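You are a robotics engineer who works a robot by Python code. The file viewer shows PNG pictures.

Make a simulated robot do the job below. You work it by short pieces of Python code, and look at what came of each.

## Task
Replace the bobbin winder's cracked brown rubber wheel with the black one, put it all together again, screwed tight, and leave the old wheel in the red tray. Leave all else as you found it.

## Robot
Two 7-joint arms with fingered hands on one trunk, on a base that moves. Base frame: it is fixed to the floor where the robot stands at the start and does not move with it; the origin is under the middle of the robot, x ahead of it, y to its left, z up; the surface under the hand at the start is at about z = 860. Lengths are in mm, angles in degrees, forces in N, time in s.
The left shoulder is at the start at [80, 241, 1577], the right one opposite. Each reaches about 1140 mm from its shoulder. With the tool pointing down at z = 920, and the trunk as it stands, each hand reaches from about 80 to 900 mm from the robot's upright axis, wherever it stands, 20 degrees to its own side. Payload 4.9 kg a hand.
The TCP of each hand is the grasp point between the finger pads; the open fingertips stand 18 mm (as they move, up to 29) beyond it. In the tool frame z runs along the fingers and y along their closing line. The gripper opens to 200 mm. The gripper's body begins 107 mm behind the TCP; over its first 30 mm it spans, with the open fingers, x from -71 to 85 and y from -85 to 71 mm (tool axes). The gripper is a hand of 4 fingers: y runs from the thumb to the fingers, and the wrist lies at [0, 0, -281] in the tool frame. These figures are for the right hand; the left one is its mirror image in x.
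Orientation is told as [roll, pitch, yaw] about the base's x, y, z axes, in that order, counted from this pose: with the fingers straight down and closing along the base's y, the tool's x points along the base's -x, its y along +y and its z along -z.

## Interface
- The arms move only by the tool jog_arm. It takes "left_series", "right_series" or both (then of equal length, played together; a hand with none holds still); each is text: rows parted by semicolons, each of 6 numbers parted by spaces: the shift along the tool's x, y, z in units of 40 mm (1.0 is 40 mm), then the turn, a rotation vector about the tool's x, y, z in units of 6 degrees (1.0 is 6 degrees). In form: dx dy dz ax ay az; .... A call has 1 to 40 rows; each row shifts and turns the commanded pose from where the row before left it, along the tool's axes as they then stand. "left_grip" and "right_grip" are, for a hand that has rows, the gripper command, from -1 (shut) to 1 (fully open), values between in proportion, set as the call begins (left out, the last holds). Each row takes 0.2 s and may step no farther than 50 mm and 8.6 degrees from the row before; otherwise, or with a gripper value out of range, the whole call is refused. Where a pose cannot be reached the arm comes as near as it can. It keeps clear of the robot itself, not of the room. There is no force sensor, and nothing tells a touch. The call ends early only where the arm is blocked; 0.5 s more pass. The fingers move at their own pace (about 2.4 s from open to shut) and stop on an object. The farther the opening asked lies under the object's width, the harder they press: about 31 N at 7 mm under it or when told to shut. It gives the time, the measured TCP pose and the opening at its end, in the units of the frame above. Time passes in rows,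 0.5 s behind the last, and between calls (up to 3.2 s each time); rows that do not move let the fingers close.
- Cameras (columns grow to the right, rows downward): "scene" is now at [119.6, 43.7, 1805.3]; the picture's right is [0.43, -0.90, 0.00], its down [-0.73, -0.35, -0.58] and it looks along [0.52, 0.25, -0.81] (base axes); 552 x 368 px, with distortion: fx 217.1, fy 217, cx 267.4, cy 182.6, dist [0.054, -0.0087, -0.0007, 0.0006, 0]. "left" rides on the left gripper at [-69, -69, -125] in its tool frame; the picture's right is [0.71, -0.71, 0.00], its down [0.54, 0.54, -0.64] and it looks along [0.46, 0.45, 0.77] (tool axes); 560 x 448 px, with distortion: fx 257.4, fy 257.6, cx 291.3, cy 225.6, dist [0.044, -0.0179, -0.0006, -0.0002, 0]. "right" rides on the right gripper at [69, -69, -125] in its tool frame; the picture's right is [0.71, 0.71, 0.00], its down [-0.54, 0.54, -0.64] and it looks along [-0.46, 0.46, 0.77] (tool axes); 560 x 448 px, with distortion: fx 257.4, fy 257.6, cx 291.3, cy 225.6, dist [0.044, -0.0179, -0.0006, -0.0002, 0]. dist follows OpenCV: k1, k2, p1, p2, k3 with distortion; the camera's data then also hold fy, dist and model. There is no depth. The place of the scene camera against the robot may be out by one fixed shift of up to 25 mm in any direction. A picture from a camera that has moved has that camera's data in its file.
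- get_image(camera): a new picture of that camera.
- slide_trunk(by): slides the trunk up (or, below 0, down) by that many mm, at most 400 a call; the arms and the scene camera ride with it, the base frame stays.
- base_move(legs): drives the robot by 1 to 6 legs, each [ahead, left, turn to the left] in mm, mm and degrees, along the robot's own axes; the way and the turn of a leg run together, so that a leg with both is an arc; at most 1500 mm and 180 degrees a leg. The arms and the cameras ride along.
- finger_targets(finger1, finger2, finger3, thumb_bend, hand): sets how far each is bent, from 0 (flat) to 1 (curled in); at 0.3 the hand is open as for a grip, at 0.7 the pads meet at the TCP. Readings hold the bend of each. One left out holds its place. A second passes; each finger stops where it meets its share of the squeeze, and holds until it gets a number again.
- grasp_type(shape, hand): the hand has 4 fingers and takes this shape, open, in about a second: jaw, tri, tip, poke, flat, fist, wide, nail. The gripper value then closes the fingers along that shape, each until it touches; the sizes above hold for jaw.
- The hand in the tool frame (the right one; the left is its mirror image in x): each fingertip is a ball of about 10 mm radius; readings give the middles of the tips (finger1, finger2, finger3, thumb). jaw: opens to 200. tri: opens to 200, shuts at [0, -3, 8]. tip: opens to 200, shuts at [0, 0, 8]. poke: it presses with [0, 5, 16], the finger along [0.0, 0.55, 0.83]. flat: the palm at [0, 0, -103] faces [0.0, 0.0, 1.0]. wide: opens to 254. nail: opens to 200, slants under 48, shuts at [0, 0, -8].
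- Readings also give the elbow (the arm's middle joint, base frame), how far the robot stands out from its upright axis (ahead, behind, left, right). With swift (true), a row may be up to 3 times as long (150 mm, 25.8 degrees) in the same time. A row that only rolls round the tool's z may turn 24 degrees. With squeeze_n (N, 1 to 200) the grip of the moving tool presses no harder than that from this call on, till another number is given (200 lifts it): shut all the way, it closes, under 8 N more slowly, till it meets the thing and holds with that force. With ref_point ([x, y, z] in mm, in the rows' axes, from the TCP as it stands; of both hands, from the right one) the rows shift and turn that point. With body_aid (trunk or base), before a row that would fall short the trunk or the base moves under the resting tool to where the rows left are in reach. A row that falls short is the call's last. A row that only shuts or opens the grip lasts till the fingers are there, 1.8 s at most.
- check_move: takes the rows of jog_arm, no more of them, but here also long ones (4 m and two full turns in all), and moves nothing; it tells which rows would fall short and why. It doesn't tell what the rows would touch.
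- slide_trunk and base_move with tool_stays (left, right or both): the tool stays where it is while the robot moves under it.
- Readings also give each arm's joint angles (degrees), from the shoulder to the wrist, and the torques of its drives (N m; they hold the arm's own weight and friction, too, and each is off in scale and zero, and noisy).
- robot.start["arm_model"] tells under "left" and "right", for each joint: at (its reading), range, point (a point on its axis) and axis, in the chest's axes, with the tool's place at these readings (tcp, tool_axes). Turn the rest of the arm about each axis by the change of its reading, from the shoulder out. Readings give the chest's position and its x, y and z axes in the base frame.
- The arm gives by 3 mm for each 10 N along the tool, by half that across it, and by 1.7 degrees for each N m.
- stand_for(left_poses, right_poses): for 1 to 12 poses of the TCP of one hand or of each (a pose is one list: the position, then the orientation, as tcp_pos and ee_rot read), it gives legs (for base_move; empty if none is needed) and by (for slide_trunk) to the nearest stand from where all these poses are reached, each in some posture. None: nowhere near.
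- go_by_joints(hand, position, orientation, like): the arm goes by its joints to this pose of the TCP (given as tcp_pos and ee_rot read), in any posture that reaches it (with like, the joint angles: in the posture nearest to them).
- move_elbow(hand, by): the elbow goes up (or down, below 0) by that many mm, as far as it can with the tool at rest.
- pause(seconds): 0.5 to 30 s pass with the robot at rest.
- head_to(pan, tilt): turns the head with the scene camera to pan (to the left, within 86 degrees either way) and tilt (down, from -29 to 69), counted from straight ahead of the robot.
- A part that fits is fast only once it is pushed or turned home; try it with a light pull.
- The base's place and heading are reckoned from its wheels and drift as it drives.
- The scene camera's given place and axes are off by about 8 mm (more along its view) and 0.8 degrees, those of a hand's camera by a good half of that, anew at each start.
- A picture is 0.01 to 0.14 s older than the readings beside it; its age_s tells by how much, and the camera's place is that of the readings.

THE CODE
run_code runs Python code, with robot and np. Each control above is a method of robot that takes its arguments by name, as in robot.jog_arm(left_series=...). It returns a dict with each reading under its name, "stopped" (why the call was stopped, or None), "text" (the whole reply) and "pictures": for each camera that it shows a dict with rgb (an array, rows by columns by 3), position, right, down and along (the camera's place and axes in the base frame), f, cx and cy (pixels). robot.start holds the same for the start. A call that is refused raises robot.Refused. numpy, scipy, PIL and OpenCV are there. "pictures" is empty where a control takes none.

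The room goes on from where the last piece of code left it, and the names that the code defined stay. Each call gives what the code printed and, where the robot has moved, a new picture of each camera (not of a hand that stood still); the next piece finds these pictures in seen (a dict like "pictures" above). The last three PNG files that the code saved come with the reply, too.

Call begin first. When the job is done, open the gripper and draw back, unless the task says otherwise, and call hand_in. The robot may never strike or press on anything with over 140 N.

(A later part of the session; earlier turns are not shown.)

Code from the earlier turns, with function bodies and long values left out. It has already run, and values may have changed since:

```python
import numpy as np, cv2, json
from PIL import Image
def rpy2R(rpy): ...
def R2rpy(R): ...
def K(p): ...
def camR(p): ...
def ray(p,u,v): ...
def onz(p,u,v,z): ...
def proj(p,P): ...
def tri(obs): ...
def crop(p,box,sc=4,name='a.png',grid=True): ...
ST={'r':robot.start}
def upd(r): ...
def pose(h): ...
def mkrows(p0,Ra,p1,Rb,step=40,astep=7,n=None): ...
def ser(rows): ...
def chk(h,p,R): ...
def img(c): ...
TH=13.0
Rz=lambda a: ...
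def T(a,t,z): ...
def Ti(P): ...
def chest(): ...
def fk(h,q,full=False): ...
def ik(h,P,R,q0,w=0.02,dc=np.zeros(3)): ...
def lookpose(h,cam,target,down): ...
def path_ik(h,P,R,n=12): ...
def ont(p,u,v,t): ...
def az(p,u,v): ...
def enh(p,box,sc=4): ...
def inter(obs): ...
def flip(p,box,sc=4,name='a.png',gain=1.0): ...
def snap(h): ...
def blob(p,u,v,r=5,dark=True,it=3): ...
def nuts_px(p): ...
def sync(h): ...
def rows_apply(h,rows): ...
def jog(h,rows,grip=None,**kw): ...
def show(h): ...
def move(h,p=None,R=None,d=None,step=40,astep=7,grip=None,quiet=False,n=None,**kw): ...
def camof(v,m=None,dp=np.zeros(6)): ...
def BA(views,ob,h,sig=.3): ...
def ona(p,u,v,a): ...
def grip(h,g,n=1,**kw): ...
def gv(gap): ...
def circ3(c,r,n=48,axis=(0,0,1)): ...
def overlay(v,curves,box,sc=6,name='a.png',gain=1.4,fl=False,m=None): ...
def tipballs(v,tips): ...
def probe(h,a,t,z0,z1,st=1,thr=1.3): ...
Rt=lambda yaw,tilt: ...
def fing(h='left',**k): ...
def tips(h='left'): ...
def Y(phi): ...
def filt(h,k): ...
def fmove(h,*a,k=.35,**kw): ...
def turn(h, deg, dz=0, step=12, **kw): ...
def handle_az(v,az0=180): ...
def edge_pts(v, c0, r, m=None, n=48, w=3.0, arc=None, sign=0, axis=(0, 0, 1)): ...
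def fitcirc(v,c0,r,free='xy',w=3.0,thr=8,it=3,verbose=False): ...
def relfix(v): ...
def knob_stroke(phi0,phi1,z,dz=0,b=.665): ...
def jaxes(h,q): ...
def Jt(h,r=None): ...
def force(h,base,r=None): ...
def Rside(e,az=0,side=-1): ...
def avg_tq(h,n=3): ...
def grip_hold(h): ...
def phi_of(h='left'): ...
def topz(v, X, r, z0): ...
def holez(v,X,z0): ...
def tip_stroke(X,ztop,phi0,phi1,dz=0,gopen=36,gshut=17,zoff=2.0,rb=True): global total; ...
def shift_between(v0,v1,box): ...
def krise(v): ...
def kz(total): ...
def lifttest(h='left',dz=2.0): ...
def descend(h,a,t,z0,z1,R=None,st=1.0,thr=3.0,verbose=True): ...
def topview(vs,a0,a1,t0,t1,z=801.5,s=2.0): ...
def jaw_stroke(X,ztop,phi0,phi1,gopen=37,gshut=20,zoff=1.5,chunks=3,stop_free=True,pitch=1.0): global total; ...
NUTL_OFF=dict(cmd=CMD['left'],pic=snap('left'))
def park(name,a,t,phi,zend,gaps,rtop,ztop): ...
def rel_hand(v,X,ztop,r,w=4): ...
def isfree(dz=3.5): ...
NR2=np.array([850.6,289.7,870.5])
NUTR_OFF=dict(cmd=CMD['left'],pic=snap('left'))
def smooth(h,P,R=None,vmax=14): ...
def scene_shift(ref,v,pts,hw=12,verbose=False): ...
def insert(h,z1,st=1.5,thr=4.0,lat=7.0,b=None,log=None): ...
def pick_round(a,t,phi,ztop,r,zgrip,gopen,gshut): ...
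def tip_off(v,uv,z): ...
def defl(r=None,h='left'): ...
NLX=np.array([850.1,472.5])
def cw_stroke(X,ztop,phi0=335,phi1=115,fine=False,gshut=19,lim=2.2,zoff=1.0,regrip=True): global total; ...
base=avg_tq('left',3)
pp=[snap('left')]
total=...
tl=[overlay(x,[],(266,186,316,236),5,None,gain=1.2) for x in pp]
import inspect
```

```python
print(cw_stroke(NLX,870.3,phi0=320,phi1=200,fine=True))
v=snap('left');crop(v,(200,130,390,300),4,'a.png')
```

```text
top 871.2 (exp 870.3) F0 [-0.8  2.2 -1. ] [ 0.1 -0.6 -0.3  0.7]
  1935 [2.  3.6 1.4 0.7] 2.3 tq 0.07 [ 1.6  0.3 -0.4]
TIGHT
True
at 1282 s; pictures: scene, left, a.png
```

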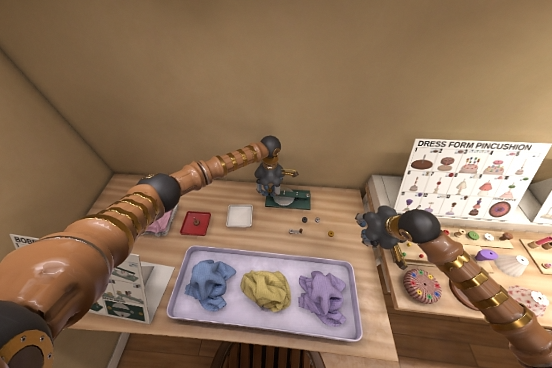

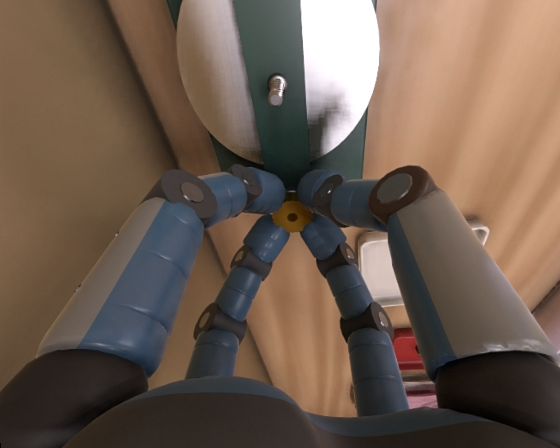

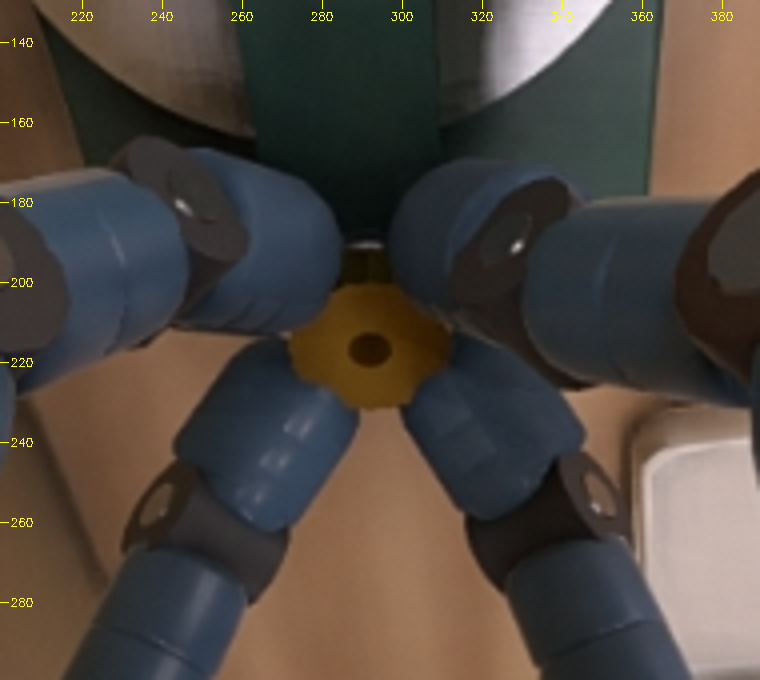

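```python
def fine_cw(n,d=5,lim=4.5):
    global total
    vs=[]
    for i in range(n):
        r=turn('left',-d,step=11);total+=d;df=defl();F,tq=force('left',ST['base']);vs.append(snap('left'))
        print('  %d'%total,df,'%.1f'%df[:3].mean(),'tq',tq,F,'phi %.1f meas %.1f'%(phi_of(),(r['left_ee_rot'][2]-TH)%360),r['left_joint torques'][6])
        if df[:3].mean()>lim: break
    return vs
vs=fine_cw(5)
ims=[np.array(Image.fromarray(v['rgb']).crop((262,186,322,246)).resize((300,300),Image.BICUBIC)) for v in [v]+vs]
Image.fromarray((255*(np.vstack([np.hstack(ims[:3]),np.hstack((ims[3:]+ims[:3])[:3])])/255)**.7).astype(np.uint8)).save('a.png')
```

```text
1940 [2.  3.6 1.4 0.7] 2.3 tq 0.2 [ 0.6  0.1 -1.3] phi 304.0 meas 304.1 0.24
  1945 [0.7 1.6 1.4 0.7] 1.2 tq 0.17 [-0.5 -0.1  0.2] phi 299.0 meas 299.5 0.29
  1950 [0.7 1.8 1.1 0.7] 1.2 tq 0.23 [-0.3 -0.  -2.4] phi 294.0 meas 294.2 0.22
  1955 [0.1 0.6 0.3 0.7] 0.3 tq 0.23 [-0.7  0.8 -1.3] phi 289.0 meas 289.3 0.21
  1960 [0.1 0.6 0.3 0.7] 0.3 tq 0.24 [-0.6  0.7 -0.7] phi 284.0 meas 284.5 0.2
at 1285 s; pictures: scene, left, a.png
```

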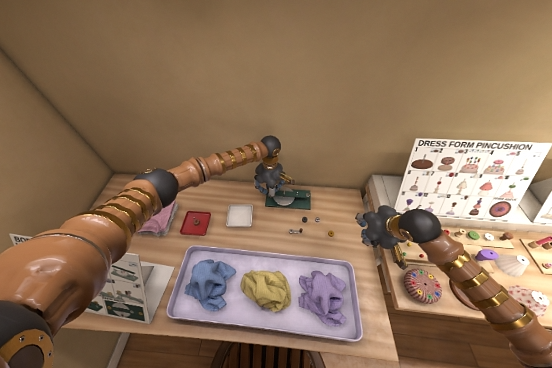

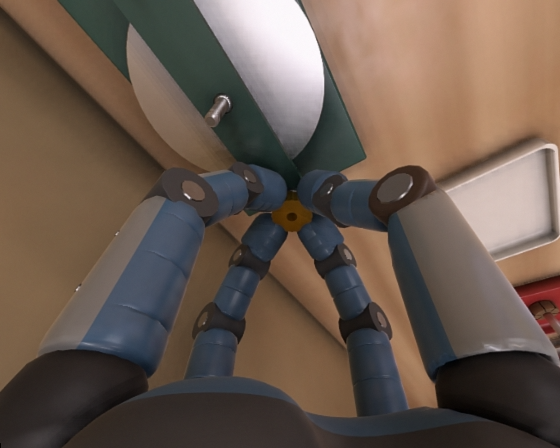

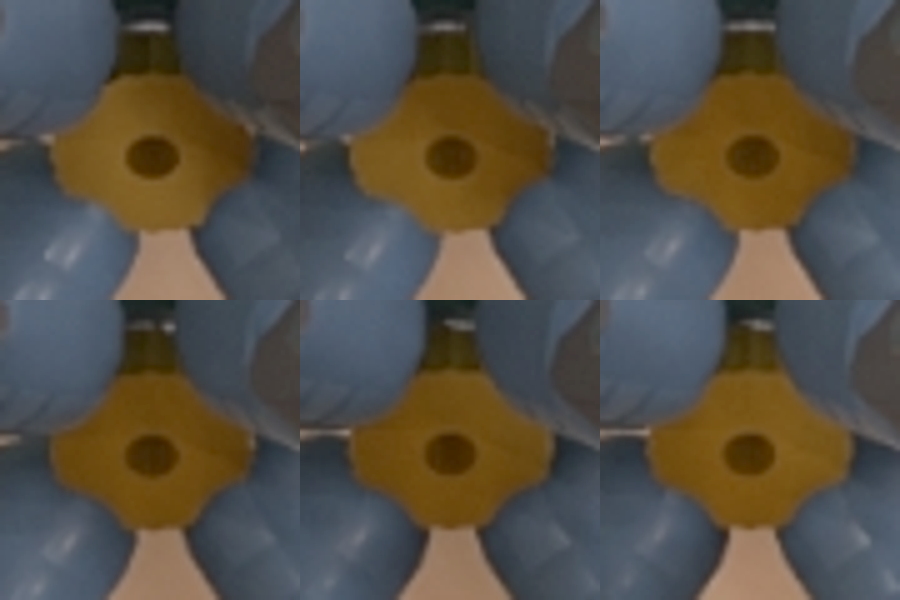

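```python
def unwrap(v,ztop=870.8,X=NLX,r0=8,r1=16,frame='world',cen=None):
    c=camof(v);u,w=blob(v,*proj(c,T(X[0],X[1],ztop))[0],r=7,it=6)
    C=onz(c,u,w,ztop)
    ang=np.arange(0,360,.5);rs=np.arange(r1,r0,-.1)
    if frame=='hand': ang=ang+(R2rpy(v['R'])[2]-TH)
    pts=np.array([[C+T(r*np.cos(np.radians(a)),r*np.sin(np.radians(a)),0) for a in ang] for r in rs]).reshape(-1,3)
    uv=proj(c,pts).reshape(len(rs),len(ang),2).astype(np.float32)
    return cv2.remap(v['rgb'],uv[...,0],uv[...,1],cv2.INTER_CUBIC)
U=[unwrap(x,frame='hand') for x in [v]+vs]
im=np.vstack(U);im=(255*(im/255.)**.6).astype(np.uint8)
Image.fromarray(im).resize((1440,im.shape[0]*2),Image.BICUBIC).save('a.png')
```

```text
at 1285 s; pictures: a.png
```

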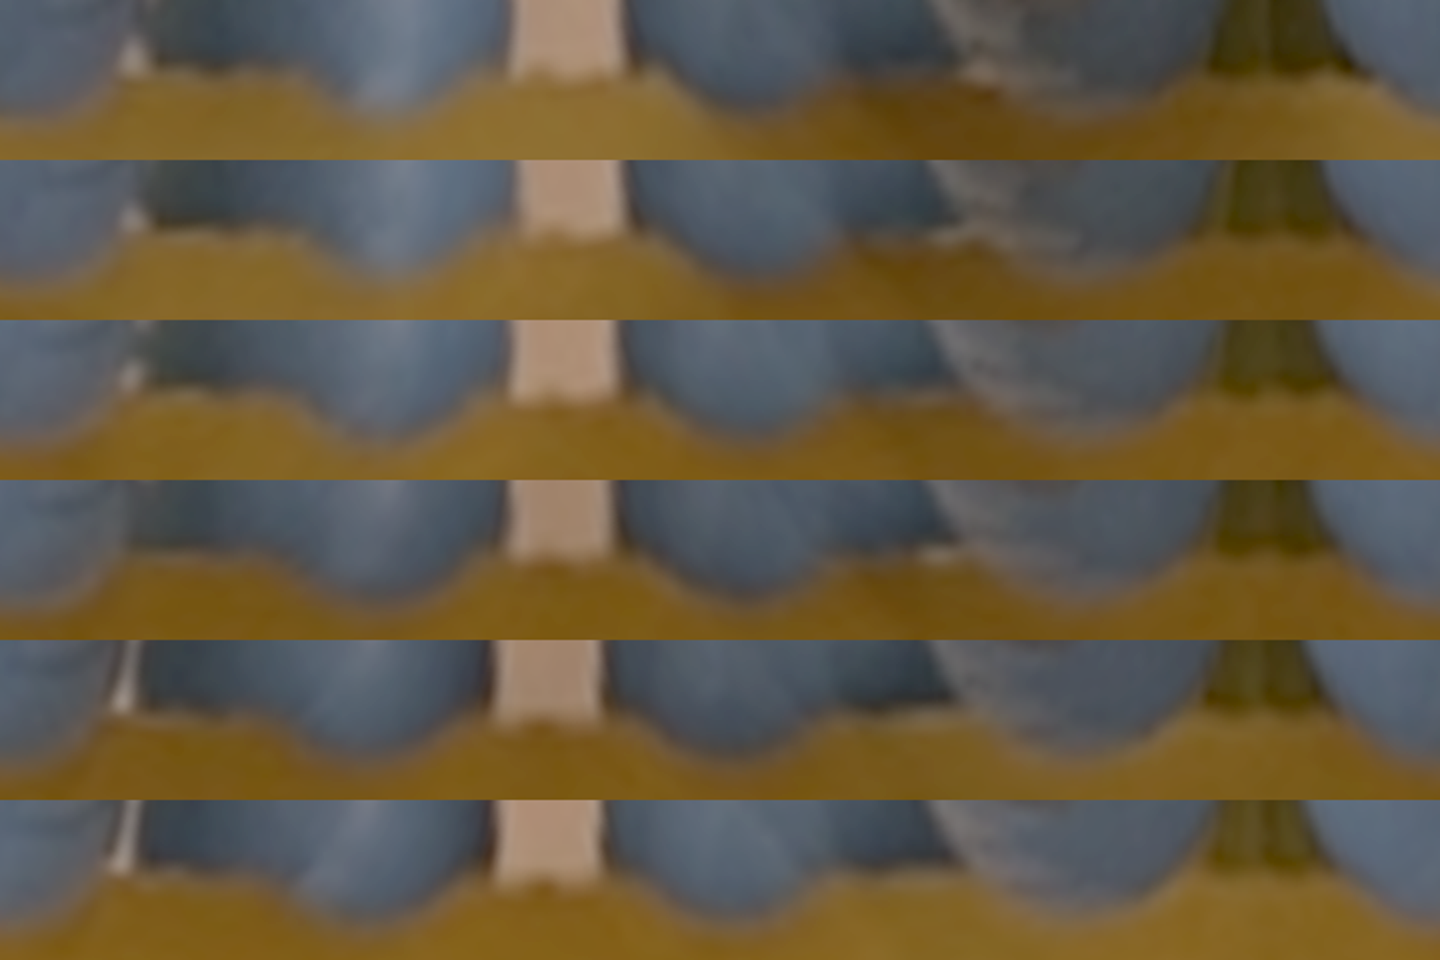

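```python
def knurl(v,ztop=870.8,X=NLX,N=20):
    U=unwrap(v,ztop,X,10.5,14.5).astype(float)
    y=np.clip((U[...,0]-U[...,2])/(U.sum(2)+1)/.35,0,1)   # yellowness
    prof=y.sum(0)*.1+10.5
    return prof
def phase(v,ztop=870.8,X=NLX,N=20,mask=None):
    p=knurl(v,ztop,X);from scipy.ndimage import gaussian_filter1d as gf
    hp=p-gf(p,16,mode='wrap');a=np.arange(0,360,.5)
    ok=gf(p,10,mode='wrap')>np.median(p)-.3
    z=(hp*ok*np.exp(1j*N*np.radians(a))).sum()/ok.sum()
    return round(np.degrees(np.angle(z))/N,1),round(abs(z),3)
grip('left',gv(37))
turn('left',320-phi_of(),step=22);filt('left',.3)
fmove('left',T(NLX[0],NLX[1],870.8),Y(320),quiet=True)
ST['base']=avg_tq('left',2);vA=snap('left')
for N in (16,18,20,22,24): print(N,phase(vA,N=N))
grip('left',gv(19));grip('left',gv(8));grip('left',gv(8));tips()
vs=fine_cw(8,6)
U=[unwrap(x) for x in [vA]+vs]
im=np.vstack(U);im=(255*(im/255.)**.6).astype(np.uint8)
Image.fromarray(im).resize((1440,int(im.shape[0]*1.5)),Image.BICUBIC).save('a.png')
```

```text
16 (np.float64(-0.6), np.float64(0.005))
18 (np.float64(-0.0), np.float64(0.009))
20 (np.float64(-5.8), np.float64(0.006))
22 (np.float64(-6.8), np.float64(0.016))
24 (np.float64(-6.8), np.float64(0.007))
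tips [[-17.7, 1.3, 6.7], [0.5, 19.8, 6.1], [18.2, -0.8, 6.9], [-0.4, -18.8, 6.8]] tq [-0.07, 36.66, 12.64, 10.38, -0.38, -0.06, 0.22]
  1966 [1.3 0.7 2.3 0.4] 1.4 tq 0.23 [-1.  -2.8 -7.6] phi 314.0 meas 314.0 0.2
  1972 [1.7 0.7 3.1 0.4] 1.8 tq 0.04 [-0.4 -2.5 -6.9] phi 308.0 meas 308.0 0.4
  1978 [1.2 0.5 2.5 0.1] 1.4 tq 0.1 [-1.5 -0.9 -7.2] phi 302.0 meas 302.0 0.31
  1984 [ 1.2  3.1 -3.3  0.1] 0.3 tq 0.23 [-2.7 -0.3 -8.3] phi 296.0 meas 295.9 0.19
  1990 [ 1.2  1.9 -3.3  0.1] -0.1 tq 0.34 [-2.9  0.7 -8.1] phi 290.0 meas 290.1 0.06
  1996 [ 2.   1.9 -2.   0.1] 0.6 tq 0.26 [-0.9 -0.  -7.8] phi 284.0 meas 284.3 0.14
  2002 [ 0.5  0.4 -2.  -0.4] -0.4 tq 0.35 [-0.9  1.9 -7.2] phi 278.0 meas 278.2 0.04
  2008 [ 0.5  0.  -0.6 -0.4] -0.0 tq 0.38 [-1.4  0.4 -6. ] phi 272.0 meas 272.5 0.02
at 1297 s; pictures: scene, left, a.png
```

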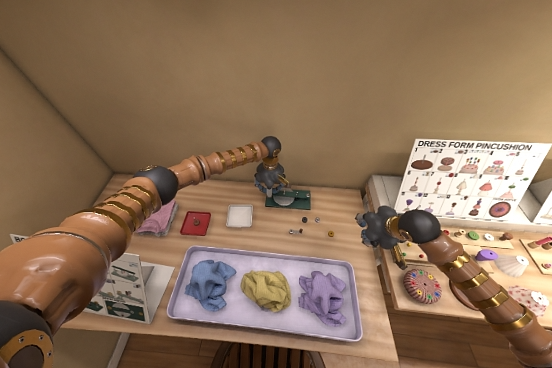

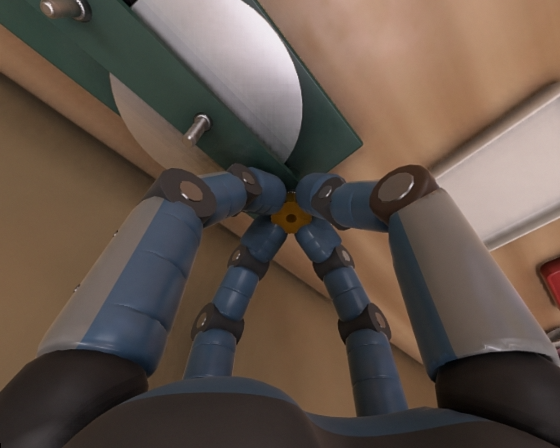

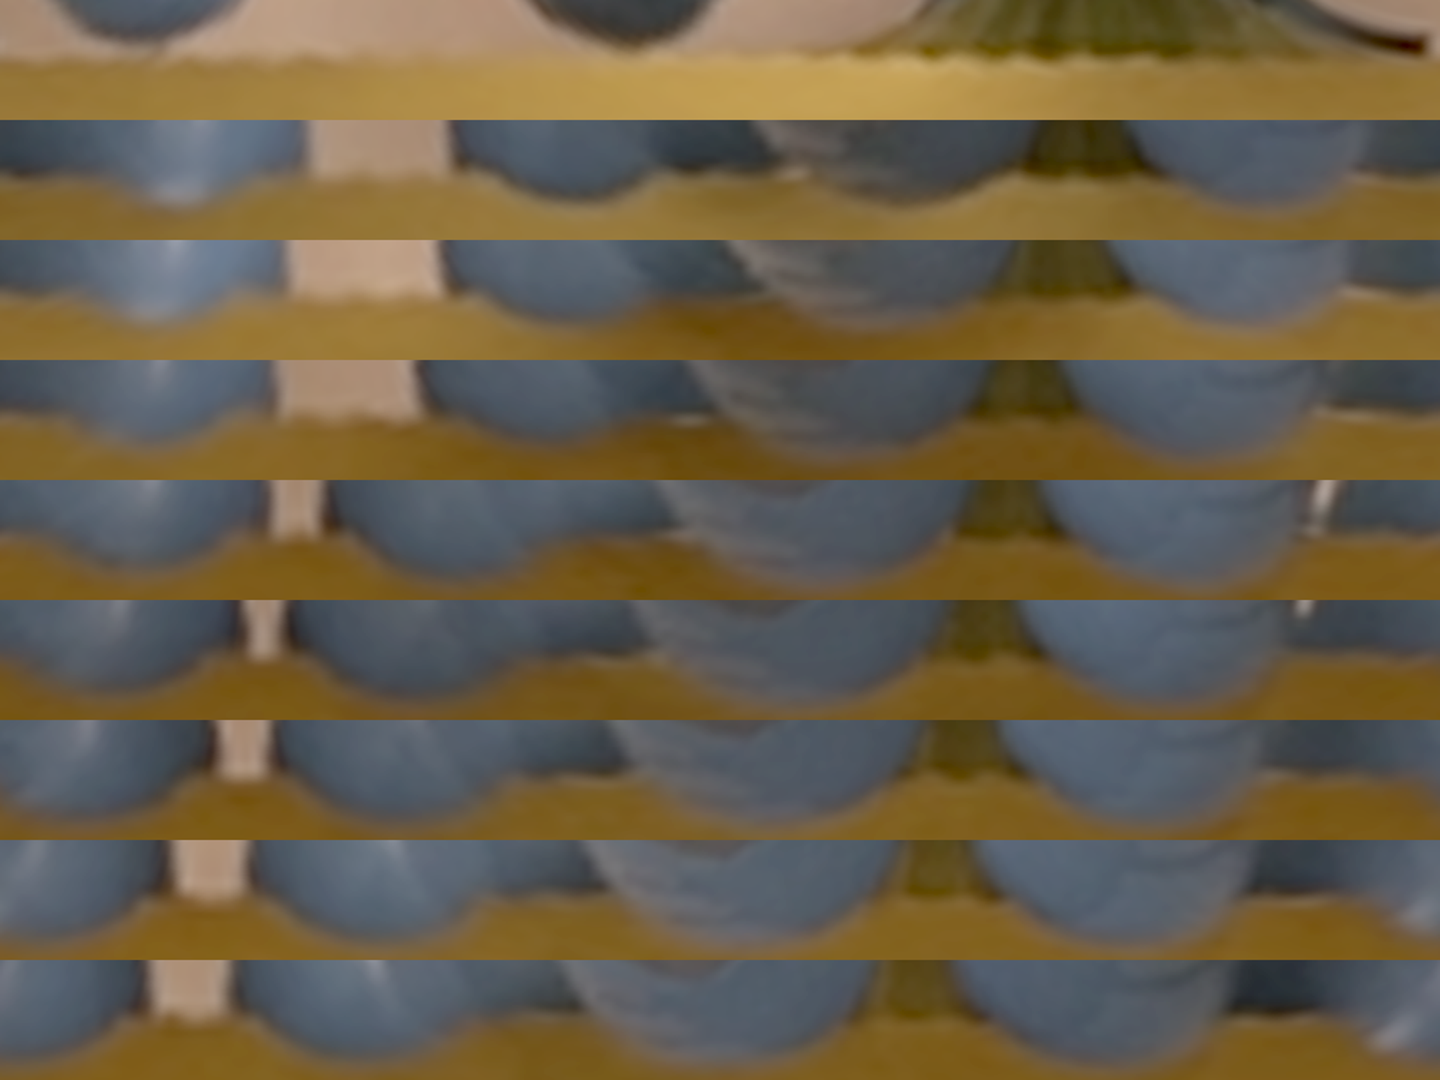

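```python
for N in (24,26,28,29,30,31,32,36): print(N,phase(vA,N=N))
for N in (28,30):
    print(N,[phase(x,N=N) for x in [vA]+vs])
```

```text
24 (np.float64(-6.8), np.float64(0.007))
26 (np.float64(-5.9), np.float64(0.006))
28 (np.float64(-6.1), np.float64(0.007))
29 (np.float64(6.1), np.float64(0.006))
30 (np.float64(4.9), np.float64(0.004))
31 (np.float64(5.3), np.float64(0.011))
32 (np.float64(3.0), np.float64(0.004))
36 (np.float64(-4.1), np.float64(0.004))
28 [(np.float64(-6.1), np.float64(0.007)), (np.float64(0.0), np.float64(0.017)), (np.float64(-2.9), np.float64(0.018)), (np.float64(0.8), np.float64(0.007)), (np.float64(-6.0), np.float64(0.014)), (np.float64(-3.2), np.float64(0.013)), (np.float64(3.4), np.float64(0.011)), (np.float64(-3.8), np.float64(0.004)), (np.float64(3.4), np.float64(0.012))]
30 [(np.float64(4.9), np.float64(0.004)), (np.float64(-5.6), np.float64(0.019)), (np.float64(3.1), np.float64(0.014)), (np.float64(2.3), np.float64(0.003)), (np.float64(-3.5), np.float64(0.006)), (np.float64(-0.2), np.float64(0.027)), (np.float64(-5.7), np.float64(0.024)), (np.float64(5.9), np.float64(0.003)), (np.float64(-1.2), np.float64(0.013))]
at 1297 s; pictures: none, as the robot has not moved
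```

```python
def openview(X,phi=320,z=870.8):
    grip('left',gv(37));grip('left',gv(50))
    turn('left',phi-phi_of(),step=22);filt('left',.3)
    fmove('left',T(X[0],X[1],z),Y(phi),quiet=True);ST['base']=avg_tq('left',2)
    return snap('left')
OV=[vA,openview(NLX)]
for ang in (3,5):
    grip('left',gv(30));grip('left',gv(19));grip('left',gv(8));grip('left',gv(8));tips()
    fine_cw(ang,6)
    OV.append(openview(NLX))
def showU(OV,X=NLX,name='a.png'):
    U=[unwrap(x,X=X,r0=10,r1=19) for x in OV]
    im=np.vstack(U)[:,360:];im=(255*(im/255.)**.6).astype(np.uint8)
    Image.fromarray(im).resize((1440,int(im.shape[0]*2.5)),Image.BICUBIC).save(name)
showU(OV)
```

```text
tips [[-18.7, -0.2, 6.7], [-0.1, 19.7, 6.7], [18.1, 0.4, 6.0], [-0.1, -17.9, 6.7]] tq [-1.59, 31.33, 9.67, 8.86, 0.33, -0.08, 0.44]
  2014 [0.5 0.5 0.9 0.1] 0.6 tq 0.17 [-0.3 -0.1 -0.5] phi 313.9 meas 313.8 0.28
  2020 [1.1 2.6 2.5 0.1] 2.1 tq 0.29 [ 1.  -1.4 -4. ] phi 307.9 meas 308.1 0.17
  2026 [2.6 2.6 2.5 0.1] 2.6 tq 0.51 [ 0.6 -2.3 -4. ] phi 301.9 meas 302.4 -0.05
tips [[-19.0, 0.2, 6.5], [0.2, 18.9, 6.7], [17.0, -0.3, 4.6], [-0.4, -16.4, 5.1]] tq [-1.5, 30.72, 10.21, 9.8, 0.72, -0.52, 0.48]
  2032 [0.8 2.7 1.3 0.4] 1.6 tq 0.07 [ 4.2 -0.4 -4.5] phi 314.0 meas 313.8 0.31
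  2038 [3.2 3.  1.9 0.4] 2.7 tq 0.03 [ 5.4 -0.7 -4.4] phi 308.0 meas 308.3 0.38
  2044 [3.9 4.6 3.5 0.4] 4.0 tq 0.31 [ 5.2 -0.4 -4.6] phi 302.0 meas 302.7 0.09
  2050 [2.8 4.6 1.7 0.4] 3.0 tq 0.4 [ 4.4 -1.8 -5.2] phi 296.0 meas 296.4 0.02
  2056 [2.8 2.3 1.7 0.4] 2.3 tq 0.42 [ 4.   0.1 -3.7] phi 290.0 meas 290.6 -0.04
at 1322 s; pictures: scene, left, a.png
```

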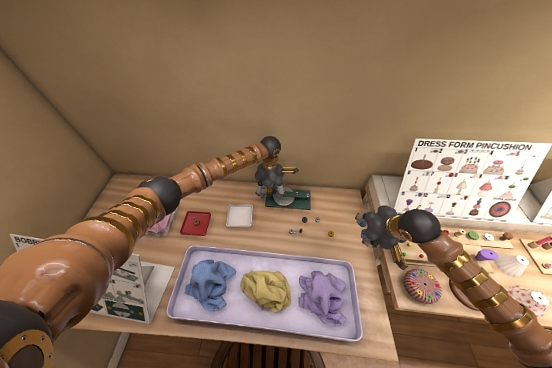

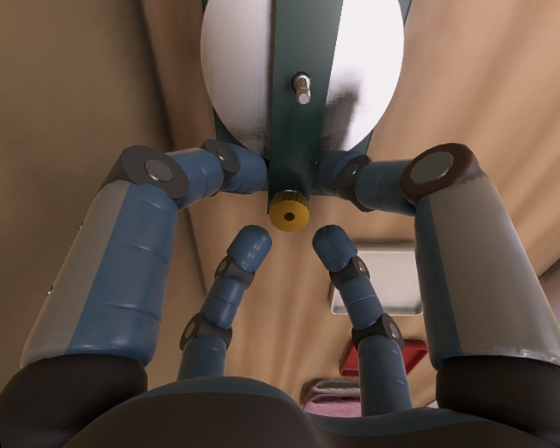

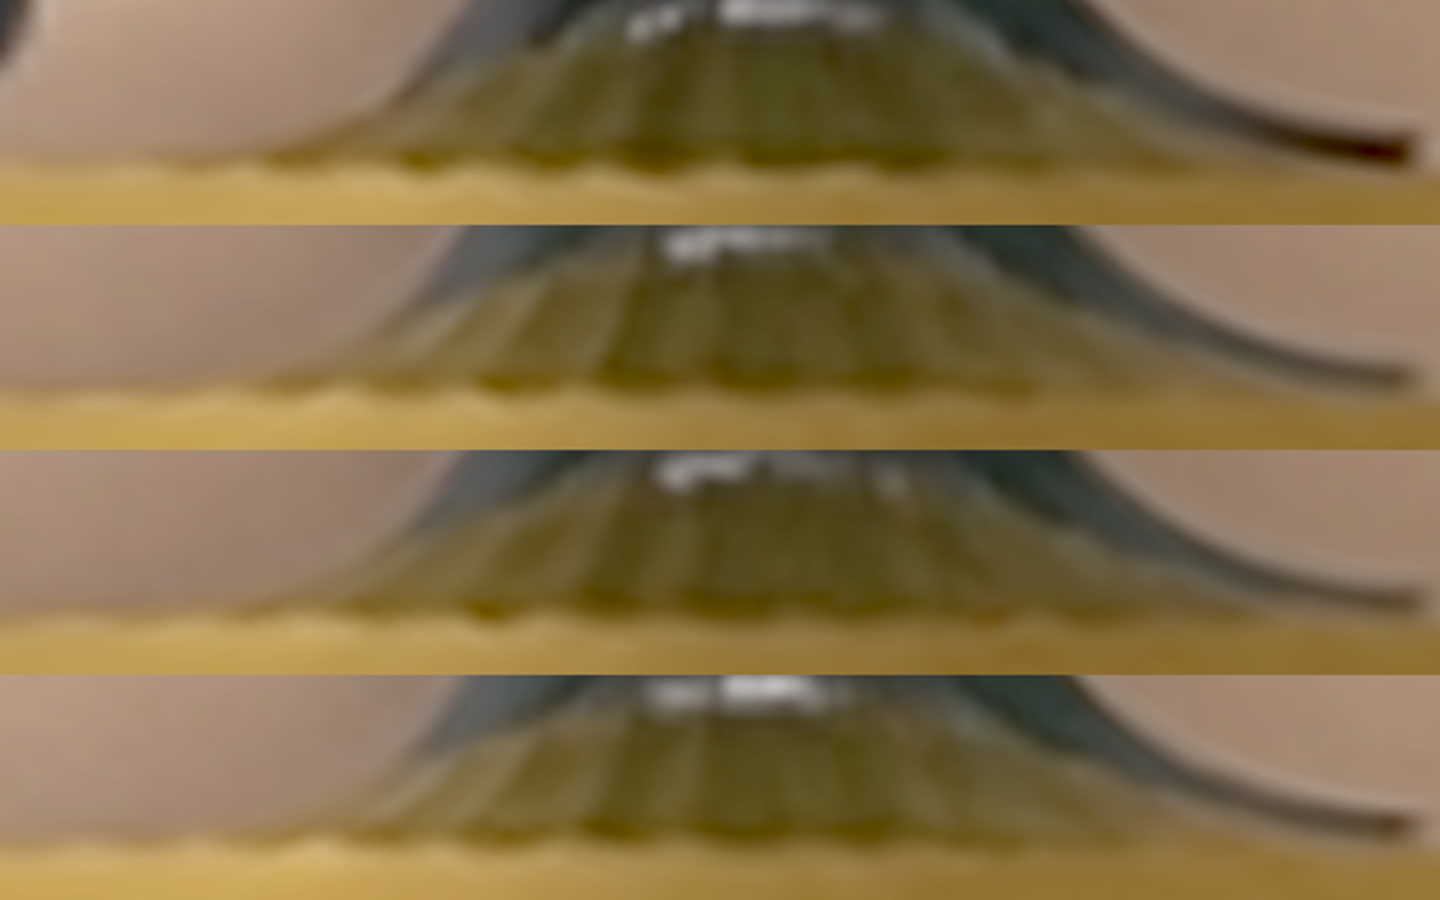

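```python
move('left',d=[0,0,50],step=15)
turn('left',225-phi_of(),step=22);filt('left',.3)
fmove('left',T(760,330,925),Y(225),quiet=True)
fmove('left',T(680,185.5,915),Y(225));show('right')
v=snap('left');overlay(v,[circ3(T(680,185.5,818),12.7)],(220,150,360,330),5)
```

```text
left T [850.3 471.1 920.4] rot [0.2, -0.2, -27.0] err [ 0.2 -1.6 -0.1] gap 50.9 J [ 22  54 -81  74  53 -87  99] t 1323.0
left T [680.8 186.6 913.5] rot [0.7, -1.4, -122.3] err [ 0.8  1.1 -1.5] gap 51.1 J [ -4  59 -90  74  61 -80  35] t 1327.5
right T [638.8  84.4 979.4] rot [14.0, -21.6, -19.0] err [-1.6 -5.2  0.1] gap 19.6 J [ 102   49 -120  132   27  -79  -23] t 1327.5
at 1327 s; pictures: scene, right, left, a.png
```

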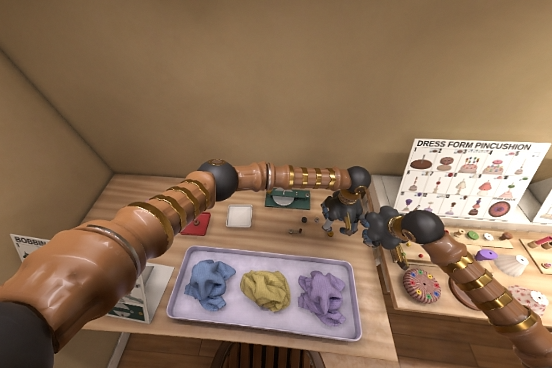

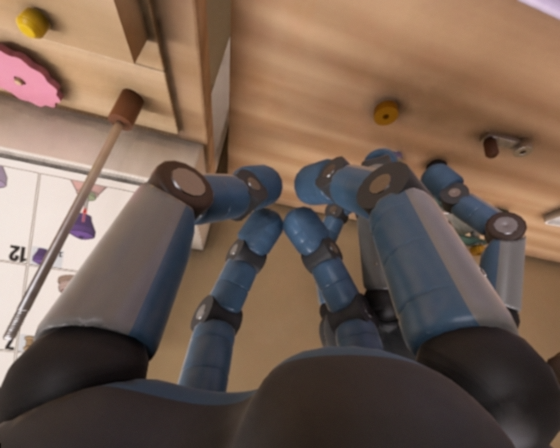

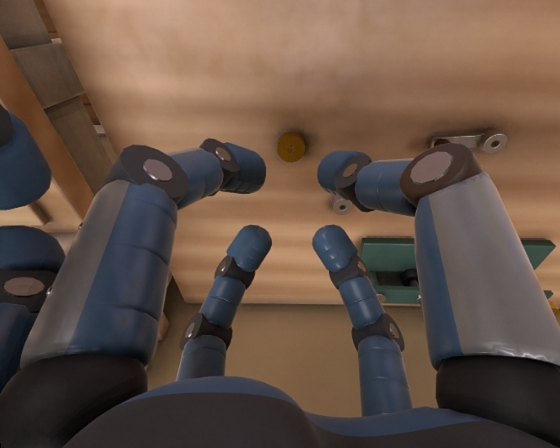

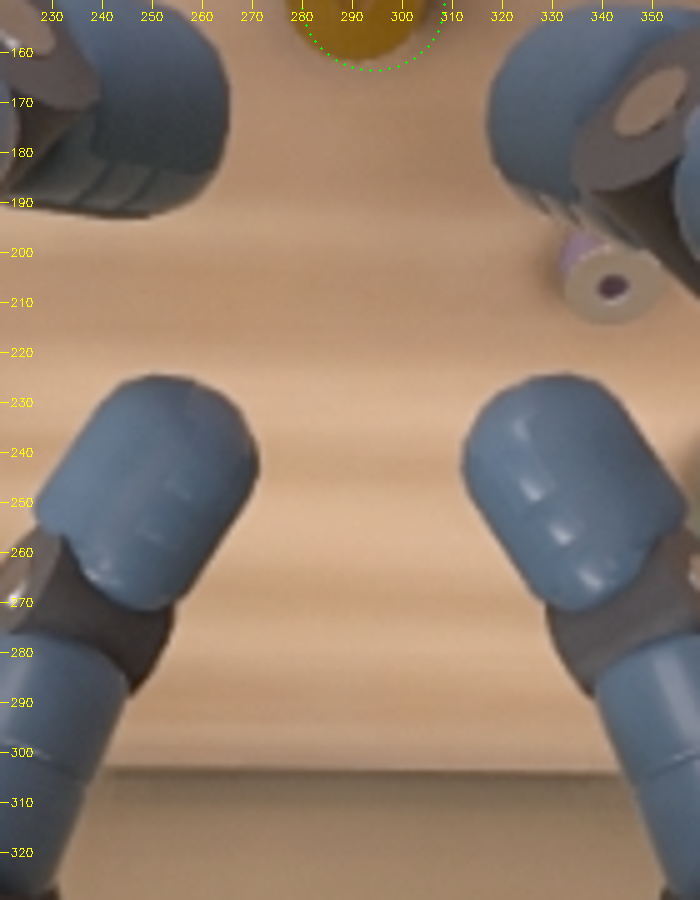

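```python
move('right',T(560,40,1010),step=15)
fmove('left',T(680,185.5,915),Y(225));show('right')
```

```text
right T [ 560.    38.3 1009.6] rot [12.9, -21.9, -18.6] err [-0.  -1.7 -0.4] gap 20.5 J [  98   78 -130  142   27  -63    0] t 1329.5
left T [679.4 183.1 916.4] rot [-0.5, 0.3, -122.0] err [-0.6 -2.4  1.4] gap 50.7 J [ -6  60 -90  73  61 -82  36] t 1330.1
right T [ 559.9   37.9 1009.4] rot [12.9, -21.9, -18.6] err [-0.1 -2.1 -0.6] gap 20.5 J [  98   78 -130  142   27  -63    0] t 1330.1
at 1330 s; pictures: scene, right, left
```

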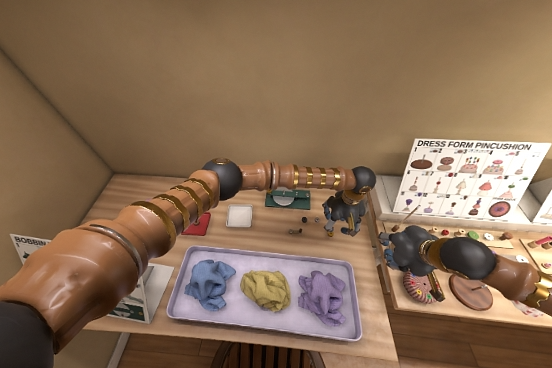

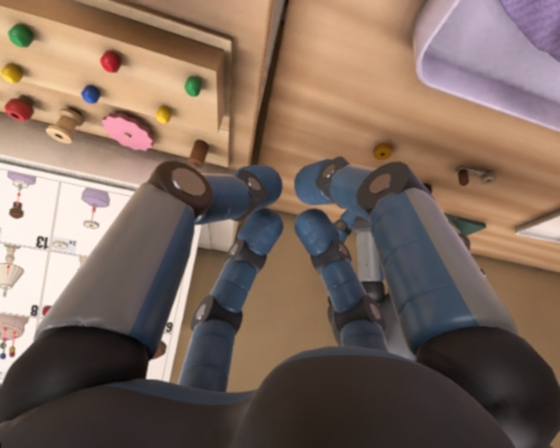

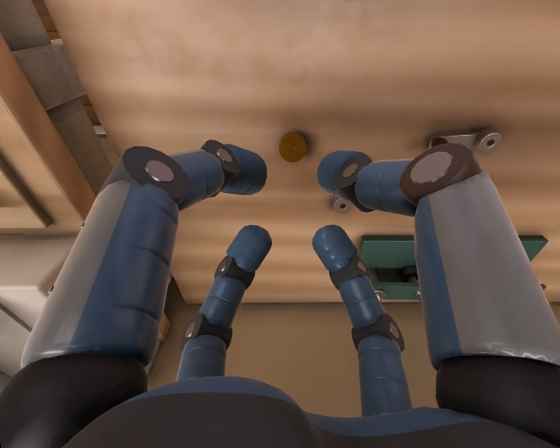

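```python
for i in range(3):
    fmove('left',T(680,185.5,905+3*(i%2)),Y(225))
v0,v1=pick_round(680,185.5,225,818,12.7,820,38,20)
crop(v1,(240,170,345,260),7,'a.png');print(blob(v1,291.5,216,r=7,it=6))
```

```text
left T [679.6 185.7 906.1] rot [0.1, 0.4, -121.9] err [-0.4  0.2  1.1] gap 50.7 J [ -6  59 -91  73  60 -81  36] t 1330.7
left T [680.2 185.1 909. ] rot [-0.3, 0.0, -121.9] err [ 0.2 -0.4  1. ] gap 50.7 J [ -6  59 -90  73  60 -81  36] t 1331.4
left T [679.3 185.2 904.8] rot [-0.3, 0.0, -121.9] err [-0.7 -0.3 -0.2] gap 50.7 J [ -6  59 -90  72  60 -81  36] t 1331.8
offset [-1.1  -1.47] 26
offset [-0.28  0.15] 26
left T [679.5 183.8 820.6] rot [0.2, 0.1, -121.9] err [ 0.5 -0.6  0.6] gap 36.6 J [-10  54 -91  61  58 -73  31] t 1335.1
tips [[-18.3, 0.0, 4.1], [0.9, 16.9, 3.5], [17.3, 0.1, 3.6], [0.3, -18.5, 3.8]] tq [-0.63, 32.16, 9.79, 6.01, -0.06, 0.0, 0.37]
(np.float64(292.54997766508137), np.float64(215.2711721890848))
at 1340 s; pictures: scene, left, a.png
```

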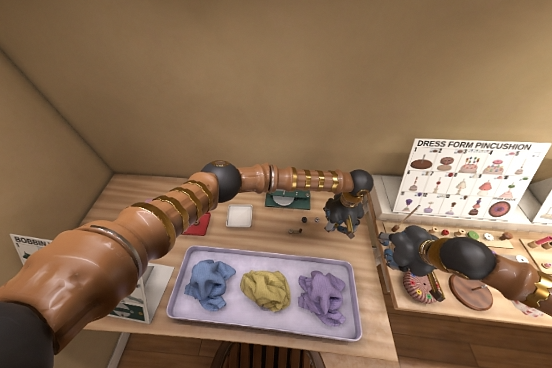

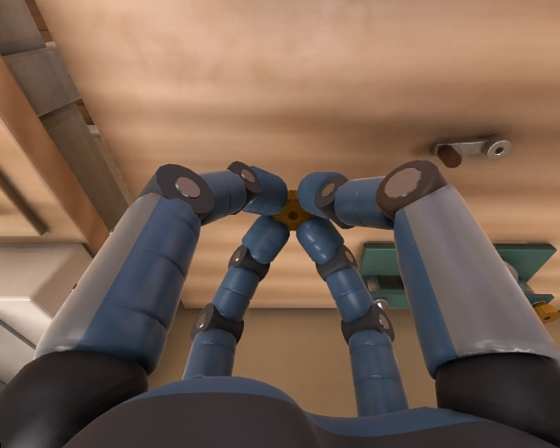

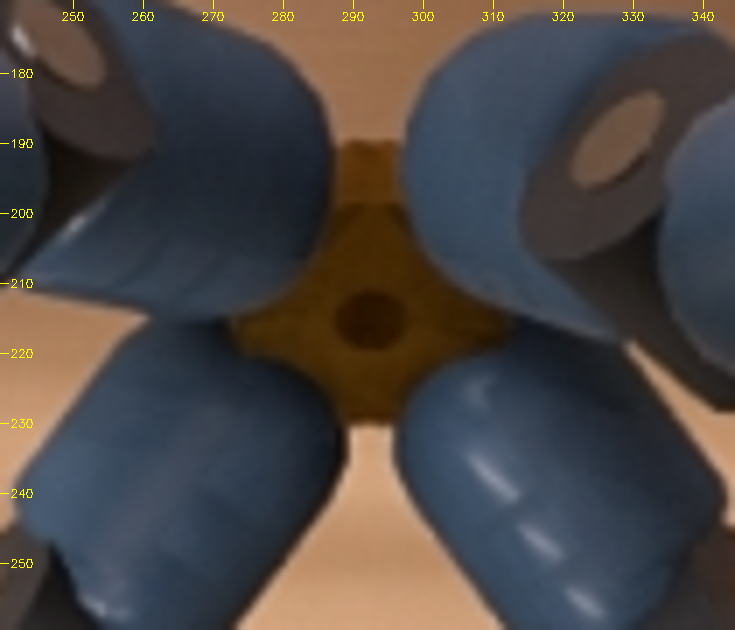

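```python
fmove('left',T(780,270,915),Y(225),step=25,quiet=True)
turn('left',330-phi_of(),step=15);filt('left',.3)
fmove('left',T(NR2[0],NR2[1],912),Y(330),step=20,quiet=True)
fmove('left',T(NR2[0],NR2[1],906),Y(330))
v=snap('left');print(NR2,blob(v,291.5,216,r=7,it=6));tips()
overlay(v,[[T(NR2[0],NR2[1],z) for z in np.arange(851,865,2)],circ3(T(NR2[0],NR2[1],852.3),10)],(240,140,345,250),8)
```

```text
left T [849.8 289.1 905.6] rot [0.2, 0.0, -17.2] err [-0.8 -0.6 -0.4] gap 32.6 J [ -4  57 -73  52  54 -82 113] t 1345.3
[850.6 289.7 870.5] (np.float64(292.39744122372775), np.float64(215.24789897038286))
tips [[-18.3, 0.0, 4.1], [-0.2, 16.8, 4.3], [17.6, -0.1, 4.7], [0.3, -18.5, 3.8]] tq [0.18, 37.21, 8.2, 7.7, -0.17, -0.05, 0.53]
at 1345 s; pictures: scene, left, a.png
```

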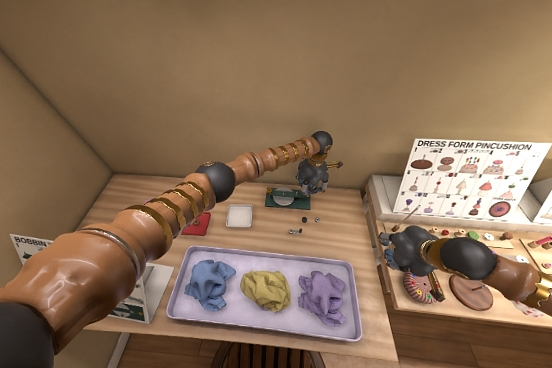

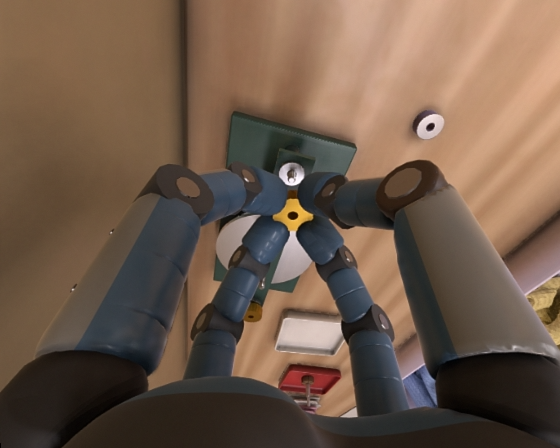

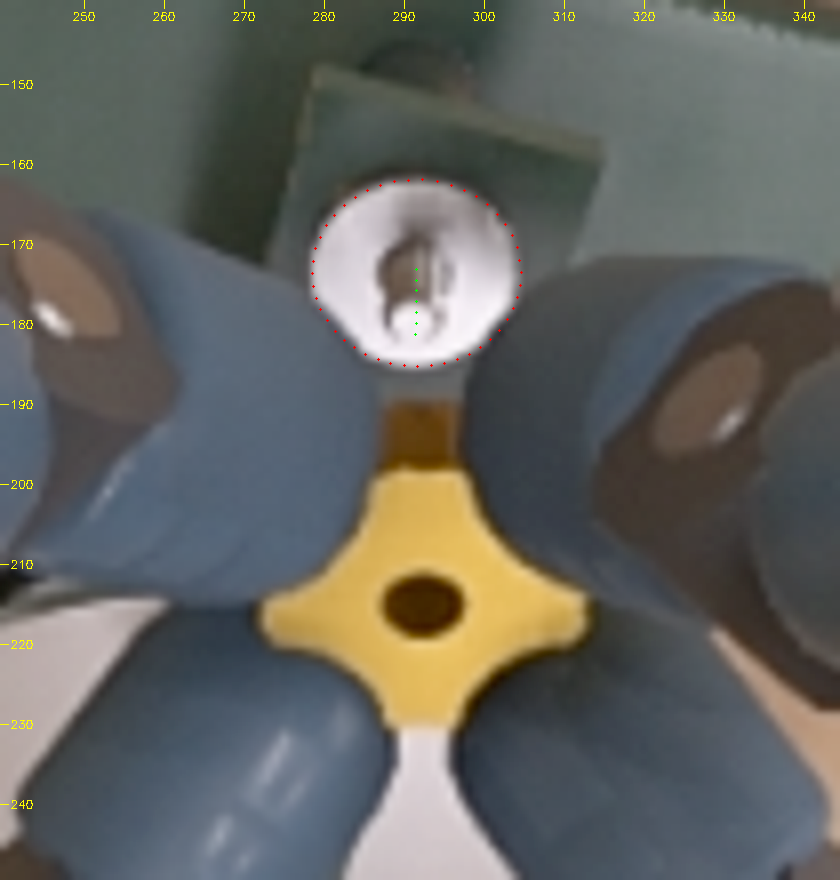

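```python
zt=v['P'][2]
for dz in (2,3,4,5): print(dz,tip_off(v,(292.4,215.25),zt-dz))
print('fit',Ti(fitcirc(v,T(NR2[0],NR2[1],852.3),10,w=2)[0]),'stud',[np.round(Ti(onz(camof(v),291.2,179.7,z)),1) for z in (860,861,862)])
print(NUTR_OFF,NUTL_OFF) if not isinstance(NUTR_OFF,dict) else print(blob(NUTR_OFF,291.5,216,r=7,it=6),Ti(NUTR_OFF['P']),blob(NUTL_OFF,291.5,216,r=7,it=6),Ti(NUTL_OFF['P']))
```

```text
2 [-0.04  0.24]
3 [-0.25  1.  ]
4 [-0.45  1.75]
5 [-0.65  2.51]
fit [850.63 289.74 852.3 ] stud [array([850.7, 290.2, 860. ]), array([850.8, 289.6, 861. ]), array([851. , 289.1, 862. ])]
Traceback (most recent call last):
  File "code132", line 4, in <module>
    print(NUTR_OFF,NUTL_OFF) if not isinstance(NUTR_OFF,dict) else print(blob(NUTR_OFF,291.5,216,r=7,it=6),Ti(NUTR_OFF['P']),blob(NUTL_OFF,291.5,216,r=7,it=6),Ti(NUTL_OFF['P']))
                                                                         ~~~~^^^^^^^^^^^^^^^^^^^^^^^^^^^^^
  File "code32", line 8, in blob
    g=p['rgb'].astype(float).sum(2)
      ~^^^^^^^
KeyError: 'rgb'
at 1345 s; pictures: none, as the robot has not moved
```

```python
move('left',d=[.7,.4,0],quiet=True);move('left',d=[0,0,-8],step=4)
v=snap('left');print('fit',Ti(fitcirc(v,T(NR2[0],NR2[1],852.3),10,w=2)[0]))
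overlay(v,[[T(NR2[0],NR2[1],z) for z in np.arange(851,863,2)],circ3(T(NR2[0],NR2[1],852.3),10)],(255,150,330,235),8,'b.png')
move('left',d=[0,0,-13],step=4)
log=[];hit,b=insert('left',873.5,st=1.5,log=log);print(hit)
print([np.round(blob(x,292,215.5,r=7,it=6),1) for x in log]);tips()
crop(log[-1],(240,160,345,250),7,'a.png')
```

```text
left T [849.2 291.4 897.2] rot [0.2, 0.0, -17.2] err [-1.8  1.5 -0.7] gap 32.6 J [ -4  57 -73  51  54 -81 113] t 1346.6
fit [849.49 291.39 852.3 ]
left T [851.4 290.3 885.8] rot [0.2, 0.0, -17.2] err [0.4 0.4 0.9] gap 32.5 J [ -5  56 -72  49  53 -80 112] t 1347.9
  cmd z 883.4 [852.2 290.  883.6] F [-0.3  0.   0.4]
  cmd z 881.9 [850.4 291.3 882.3] F [-0.3 -0.7 -0.8]
  cmd z 880.4 [849.8 290.6 881.5] F [-0.   0.2 -0.1]
  cmd z 878.9 [851.2 291.3 879.9] F [ 0.5  0.  -0.5]
  cmd z 877.4 [850.9 290.  878.1] F [-0.8 -1.1  1.8]
  cmd z 875.9 [851.1 290.8 877.2] F [-1.4 -1.9  1. ]
  cmd z 874.4 [851.8 289.2 874.5] F [-0.8 -2.7 -0.1]
  cmd z 873.5 [851.8 289.2 874.4] F [-2.  -2.2  3.4]
False
[array([292.4, 215.2]), array([292.4, 215.2]), array([292.4, 215.1]), array([292.4, 215.2]), array([292.4, 215.2]), array([292.5, 215.2]), array([292.5, 214.9]), array([292.5, 215. ])]
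tips [[-18.3, 0.0, 4.1], [-0.2, 16.9, 4.9], [17.6, -0.1, 4.7], [-0.2, -19.4, 5.4]] tq [1.1, 35.31, 6.39, 6.04, -0.89, -0.02, 0.29]
at 1352 s; pictures: scene, left, b.png, a.png
```

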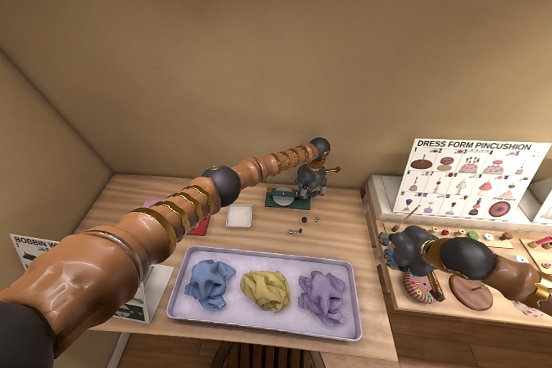

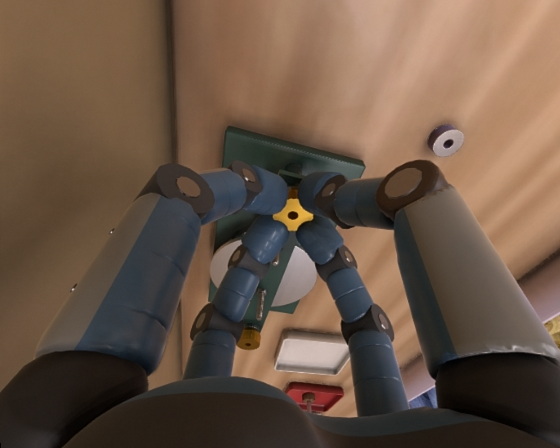

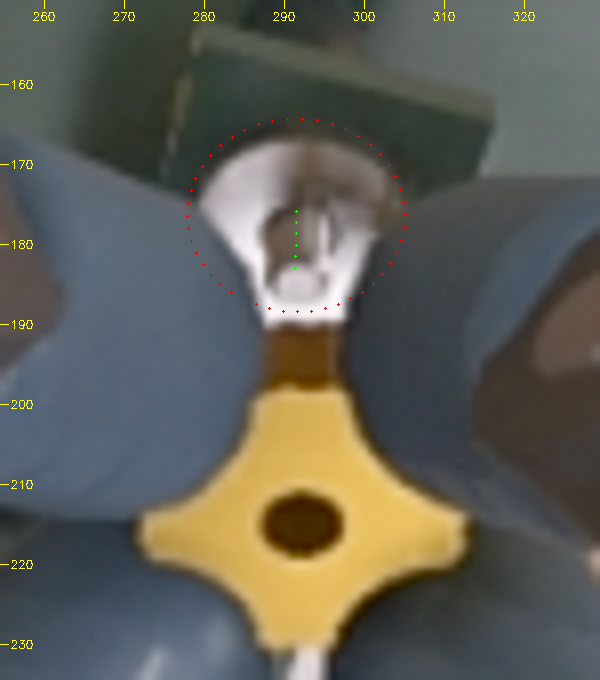

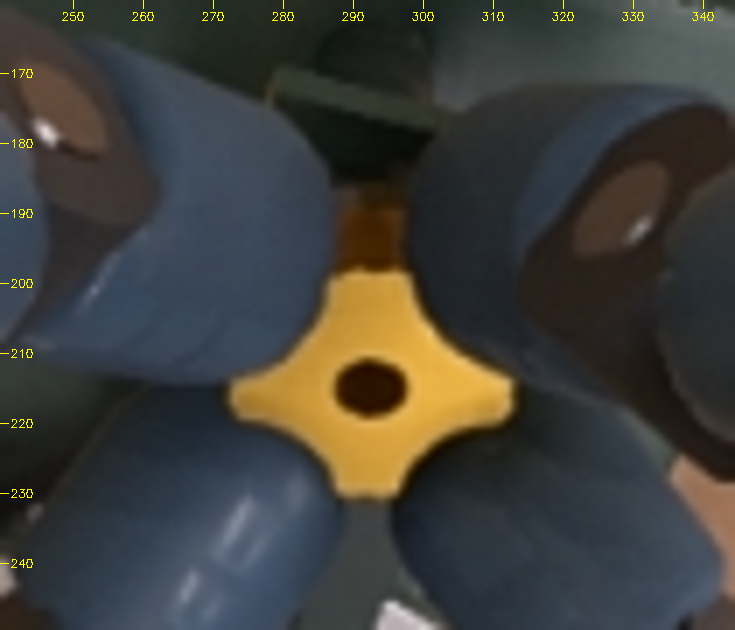

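```python
print('top',holez(log[-1],NR2,873))
total=0;ST['base']=b
cw_stroke(NR2,874,regrip=False,phi1=115)
v=snap('left');print('top',holez(v,NR2,873),blob(v,292,215.5,r=7,it=6));show('left');tips()
F,v0,v1=lifttest(dz=3)
move('left',d=[0,0,-3])
```

```text
top 871.4000000000015
  44 [ 0.  -0.2  0.1  0.2] -0.0 tq -0.07 [ 1.8 -5.9  1.5] |  88 [ 0.   0.3  0.1 -0.5] 0.1 tq -0.07 [-1.1 -5.1  4.7] |  132 [ 0.7  0.3 -0.6  0.4] 0.1 tq -0.11 [-0.  -6.   0.3] |  176 [ 0.7  1.6 -0.7  0.4] 0.5 tq 0.02 [-0.4 -6.8  1.8] |  214 [ 0.7  1.6 -0.7  0.4] 0.5 tq -0.04 [-0.9 -5.7  0. ] |
top 873.2000000000019 (np.float64(292.00437237693336), np.float64(216.2107341853715))
left T [849.4 288.8 872.4] rot [-0.3, 0.3, 128.1] err [-1.6 -1.1 -0.5] gap 31.6 J [ -4  64 -92  48  71 -71 -99] t 1361.9
tips [[-17.8, 0.7, 3.6], [1.6, 17.8, 3.7], [17.5, 0.7, 4.1], [-0.4, -18.0, 3.8]] tq [1.67, 36.78, 7.44, 1.54, -1.03, -1.17, 0.43]
lift: dz 0.3 F [ 1.  -0.6 -6.2] part shift [ 0.15 -0.41] tips [[0.3, 18.5, 3.6], [-0.4, -18.0, 3.8]]
left T [849.5 288.7 872.5] rot [-0.3, 0.3, 128.2] err [-1.5 -1.2 -0.4] gap 31.6 J [ -4  64 -92  48  71 -71 -99] t 1363.8
at 1364 s; pictures: scene, left
```

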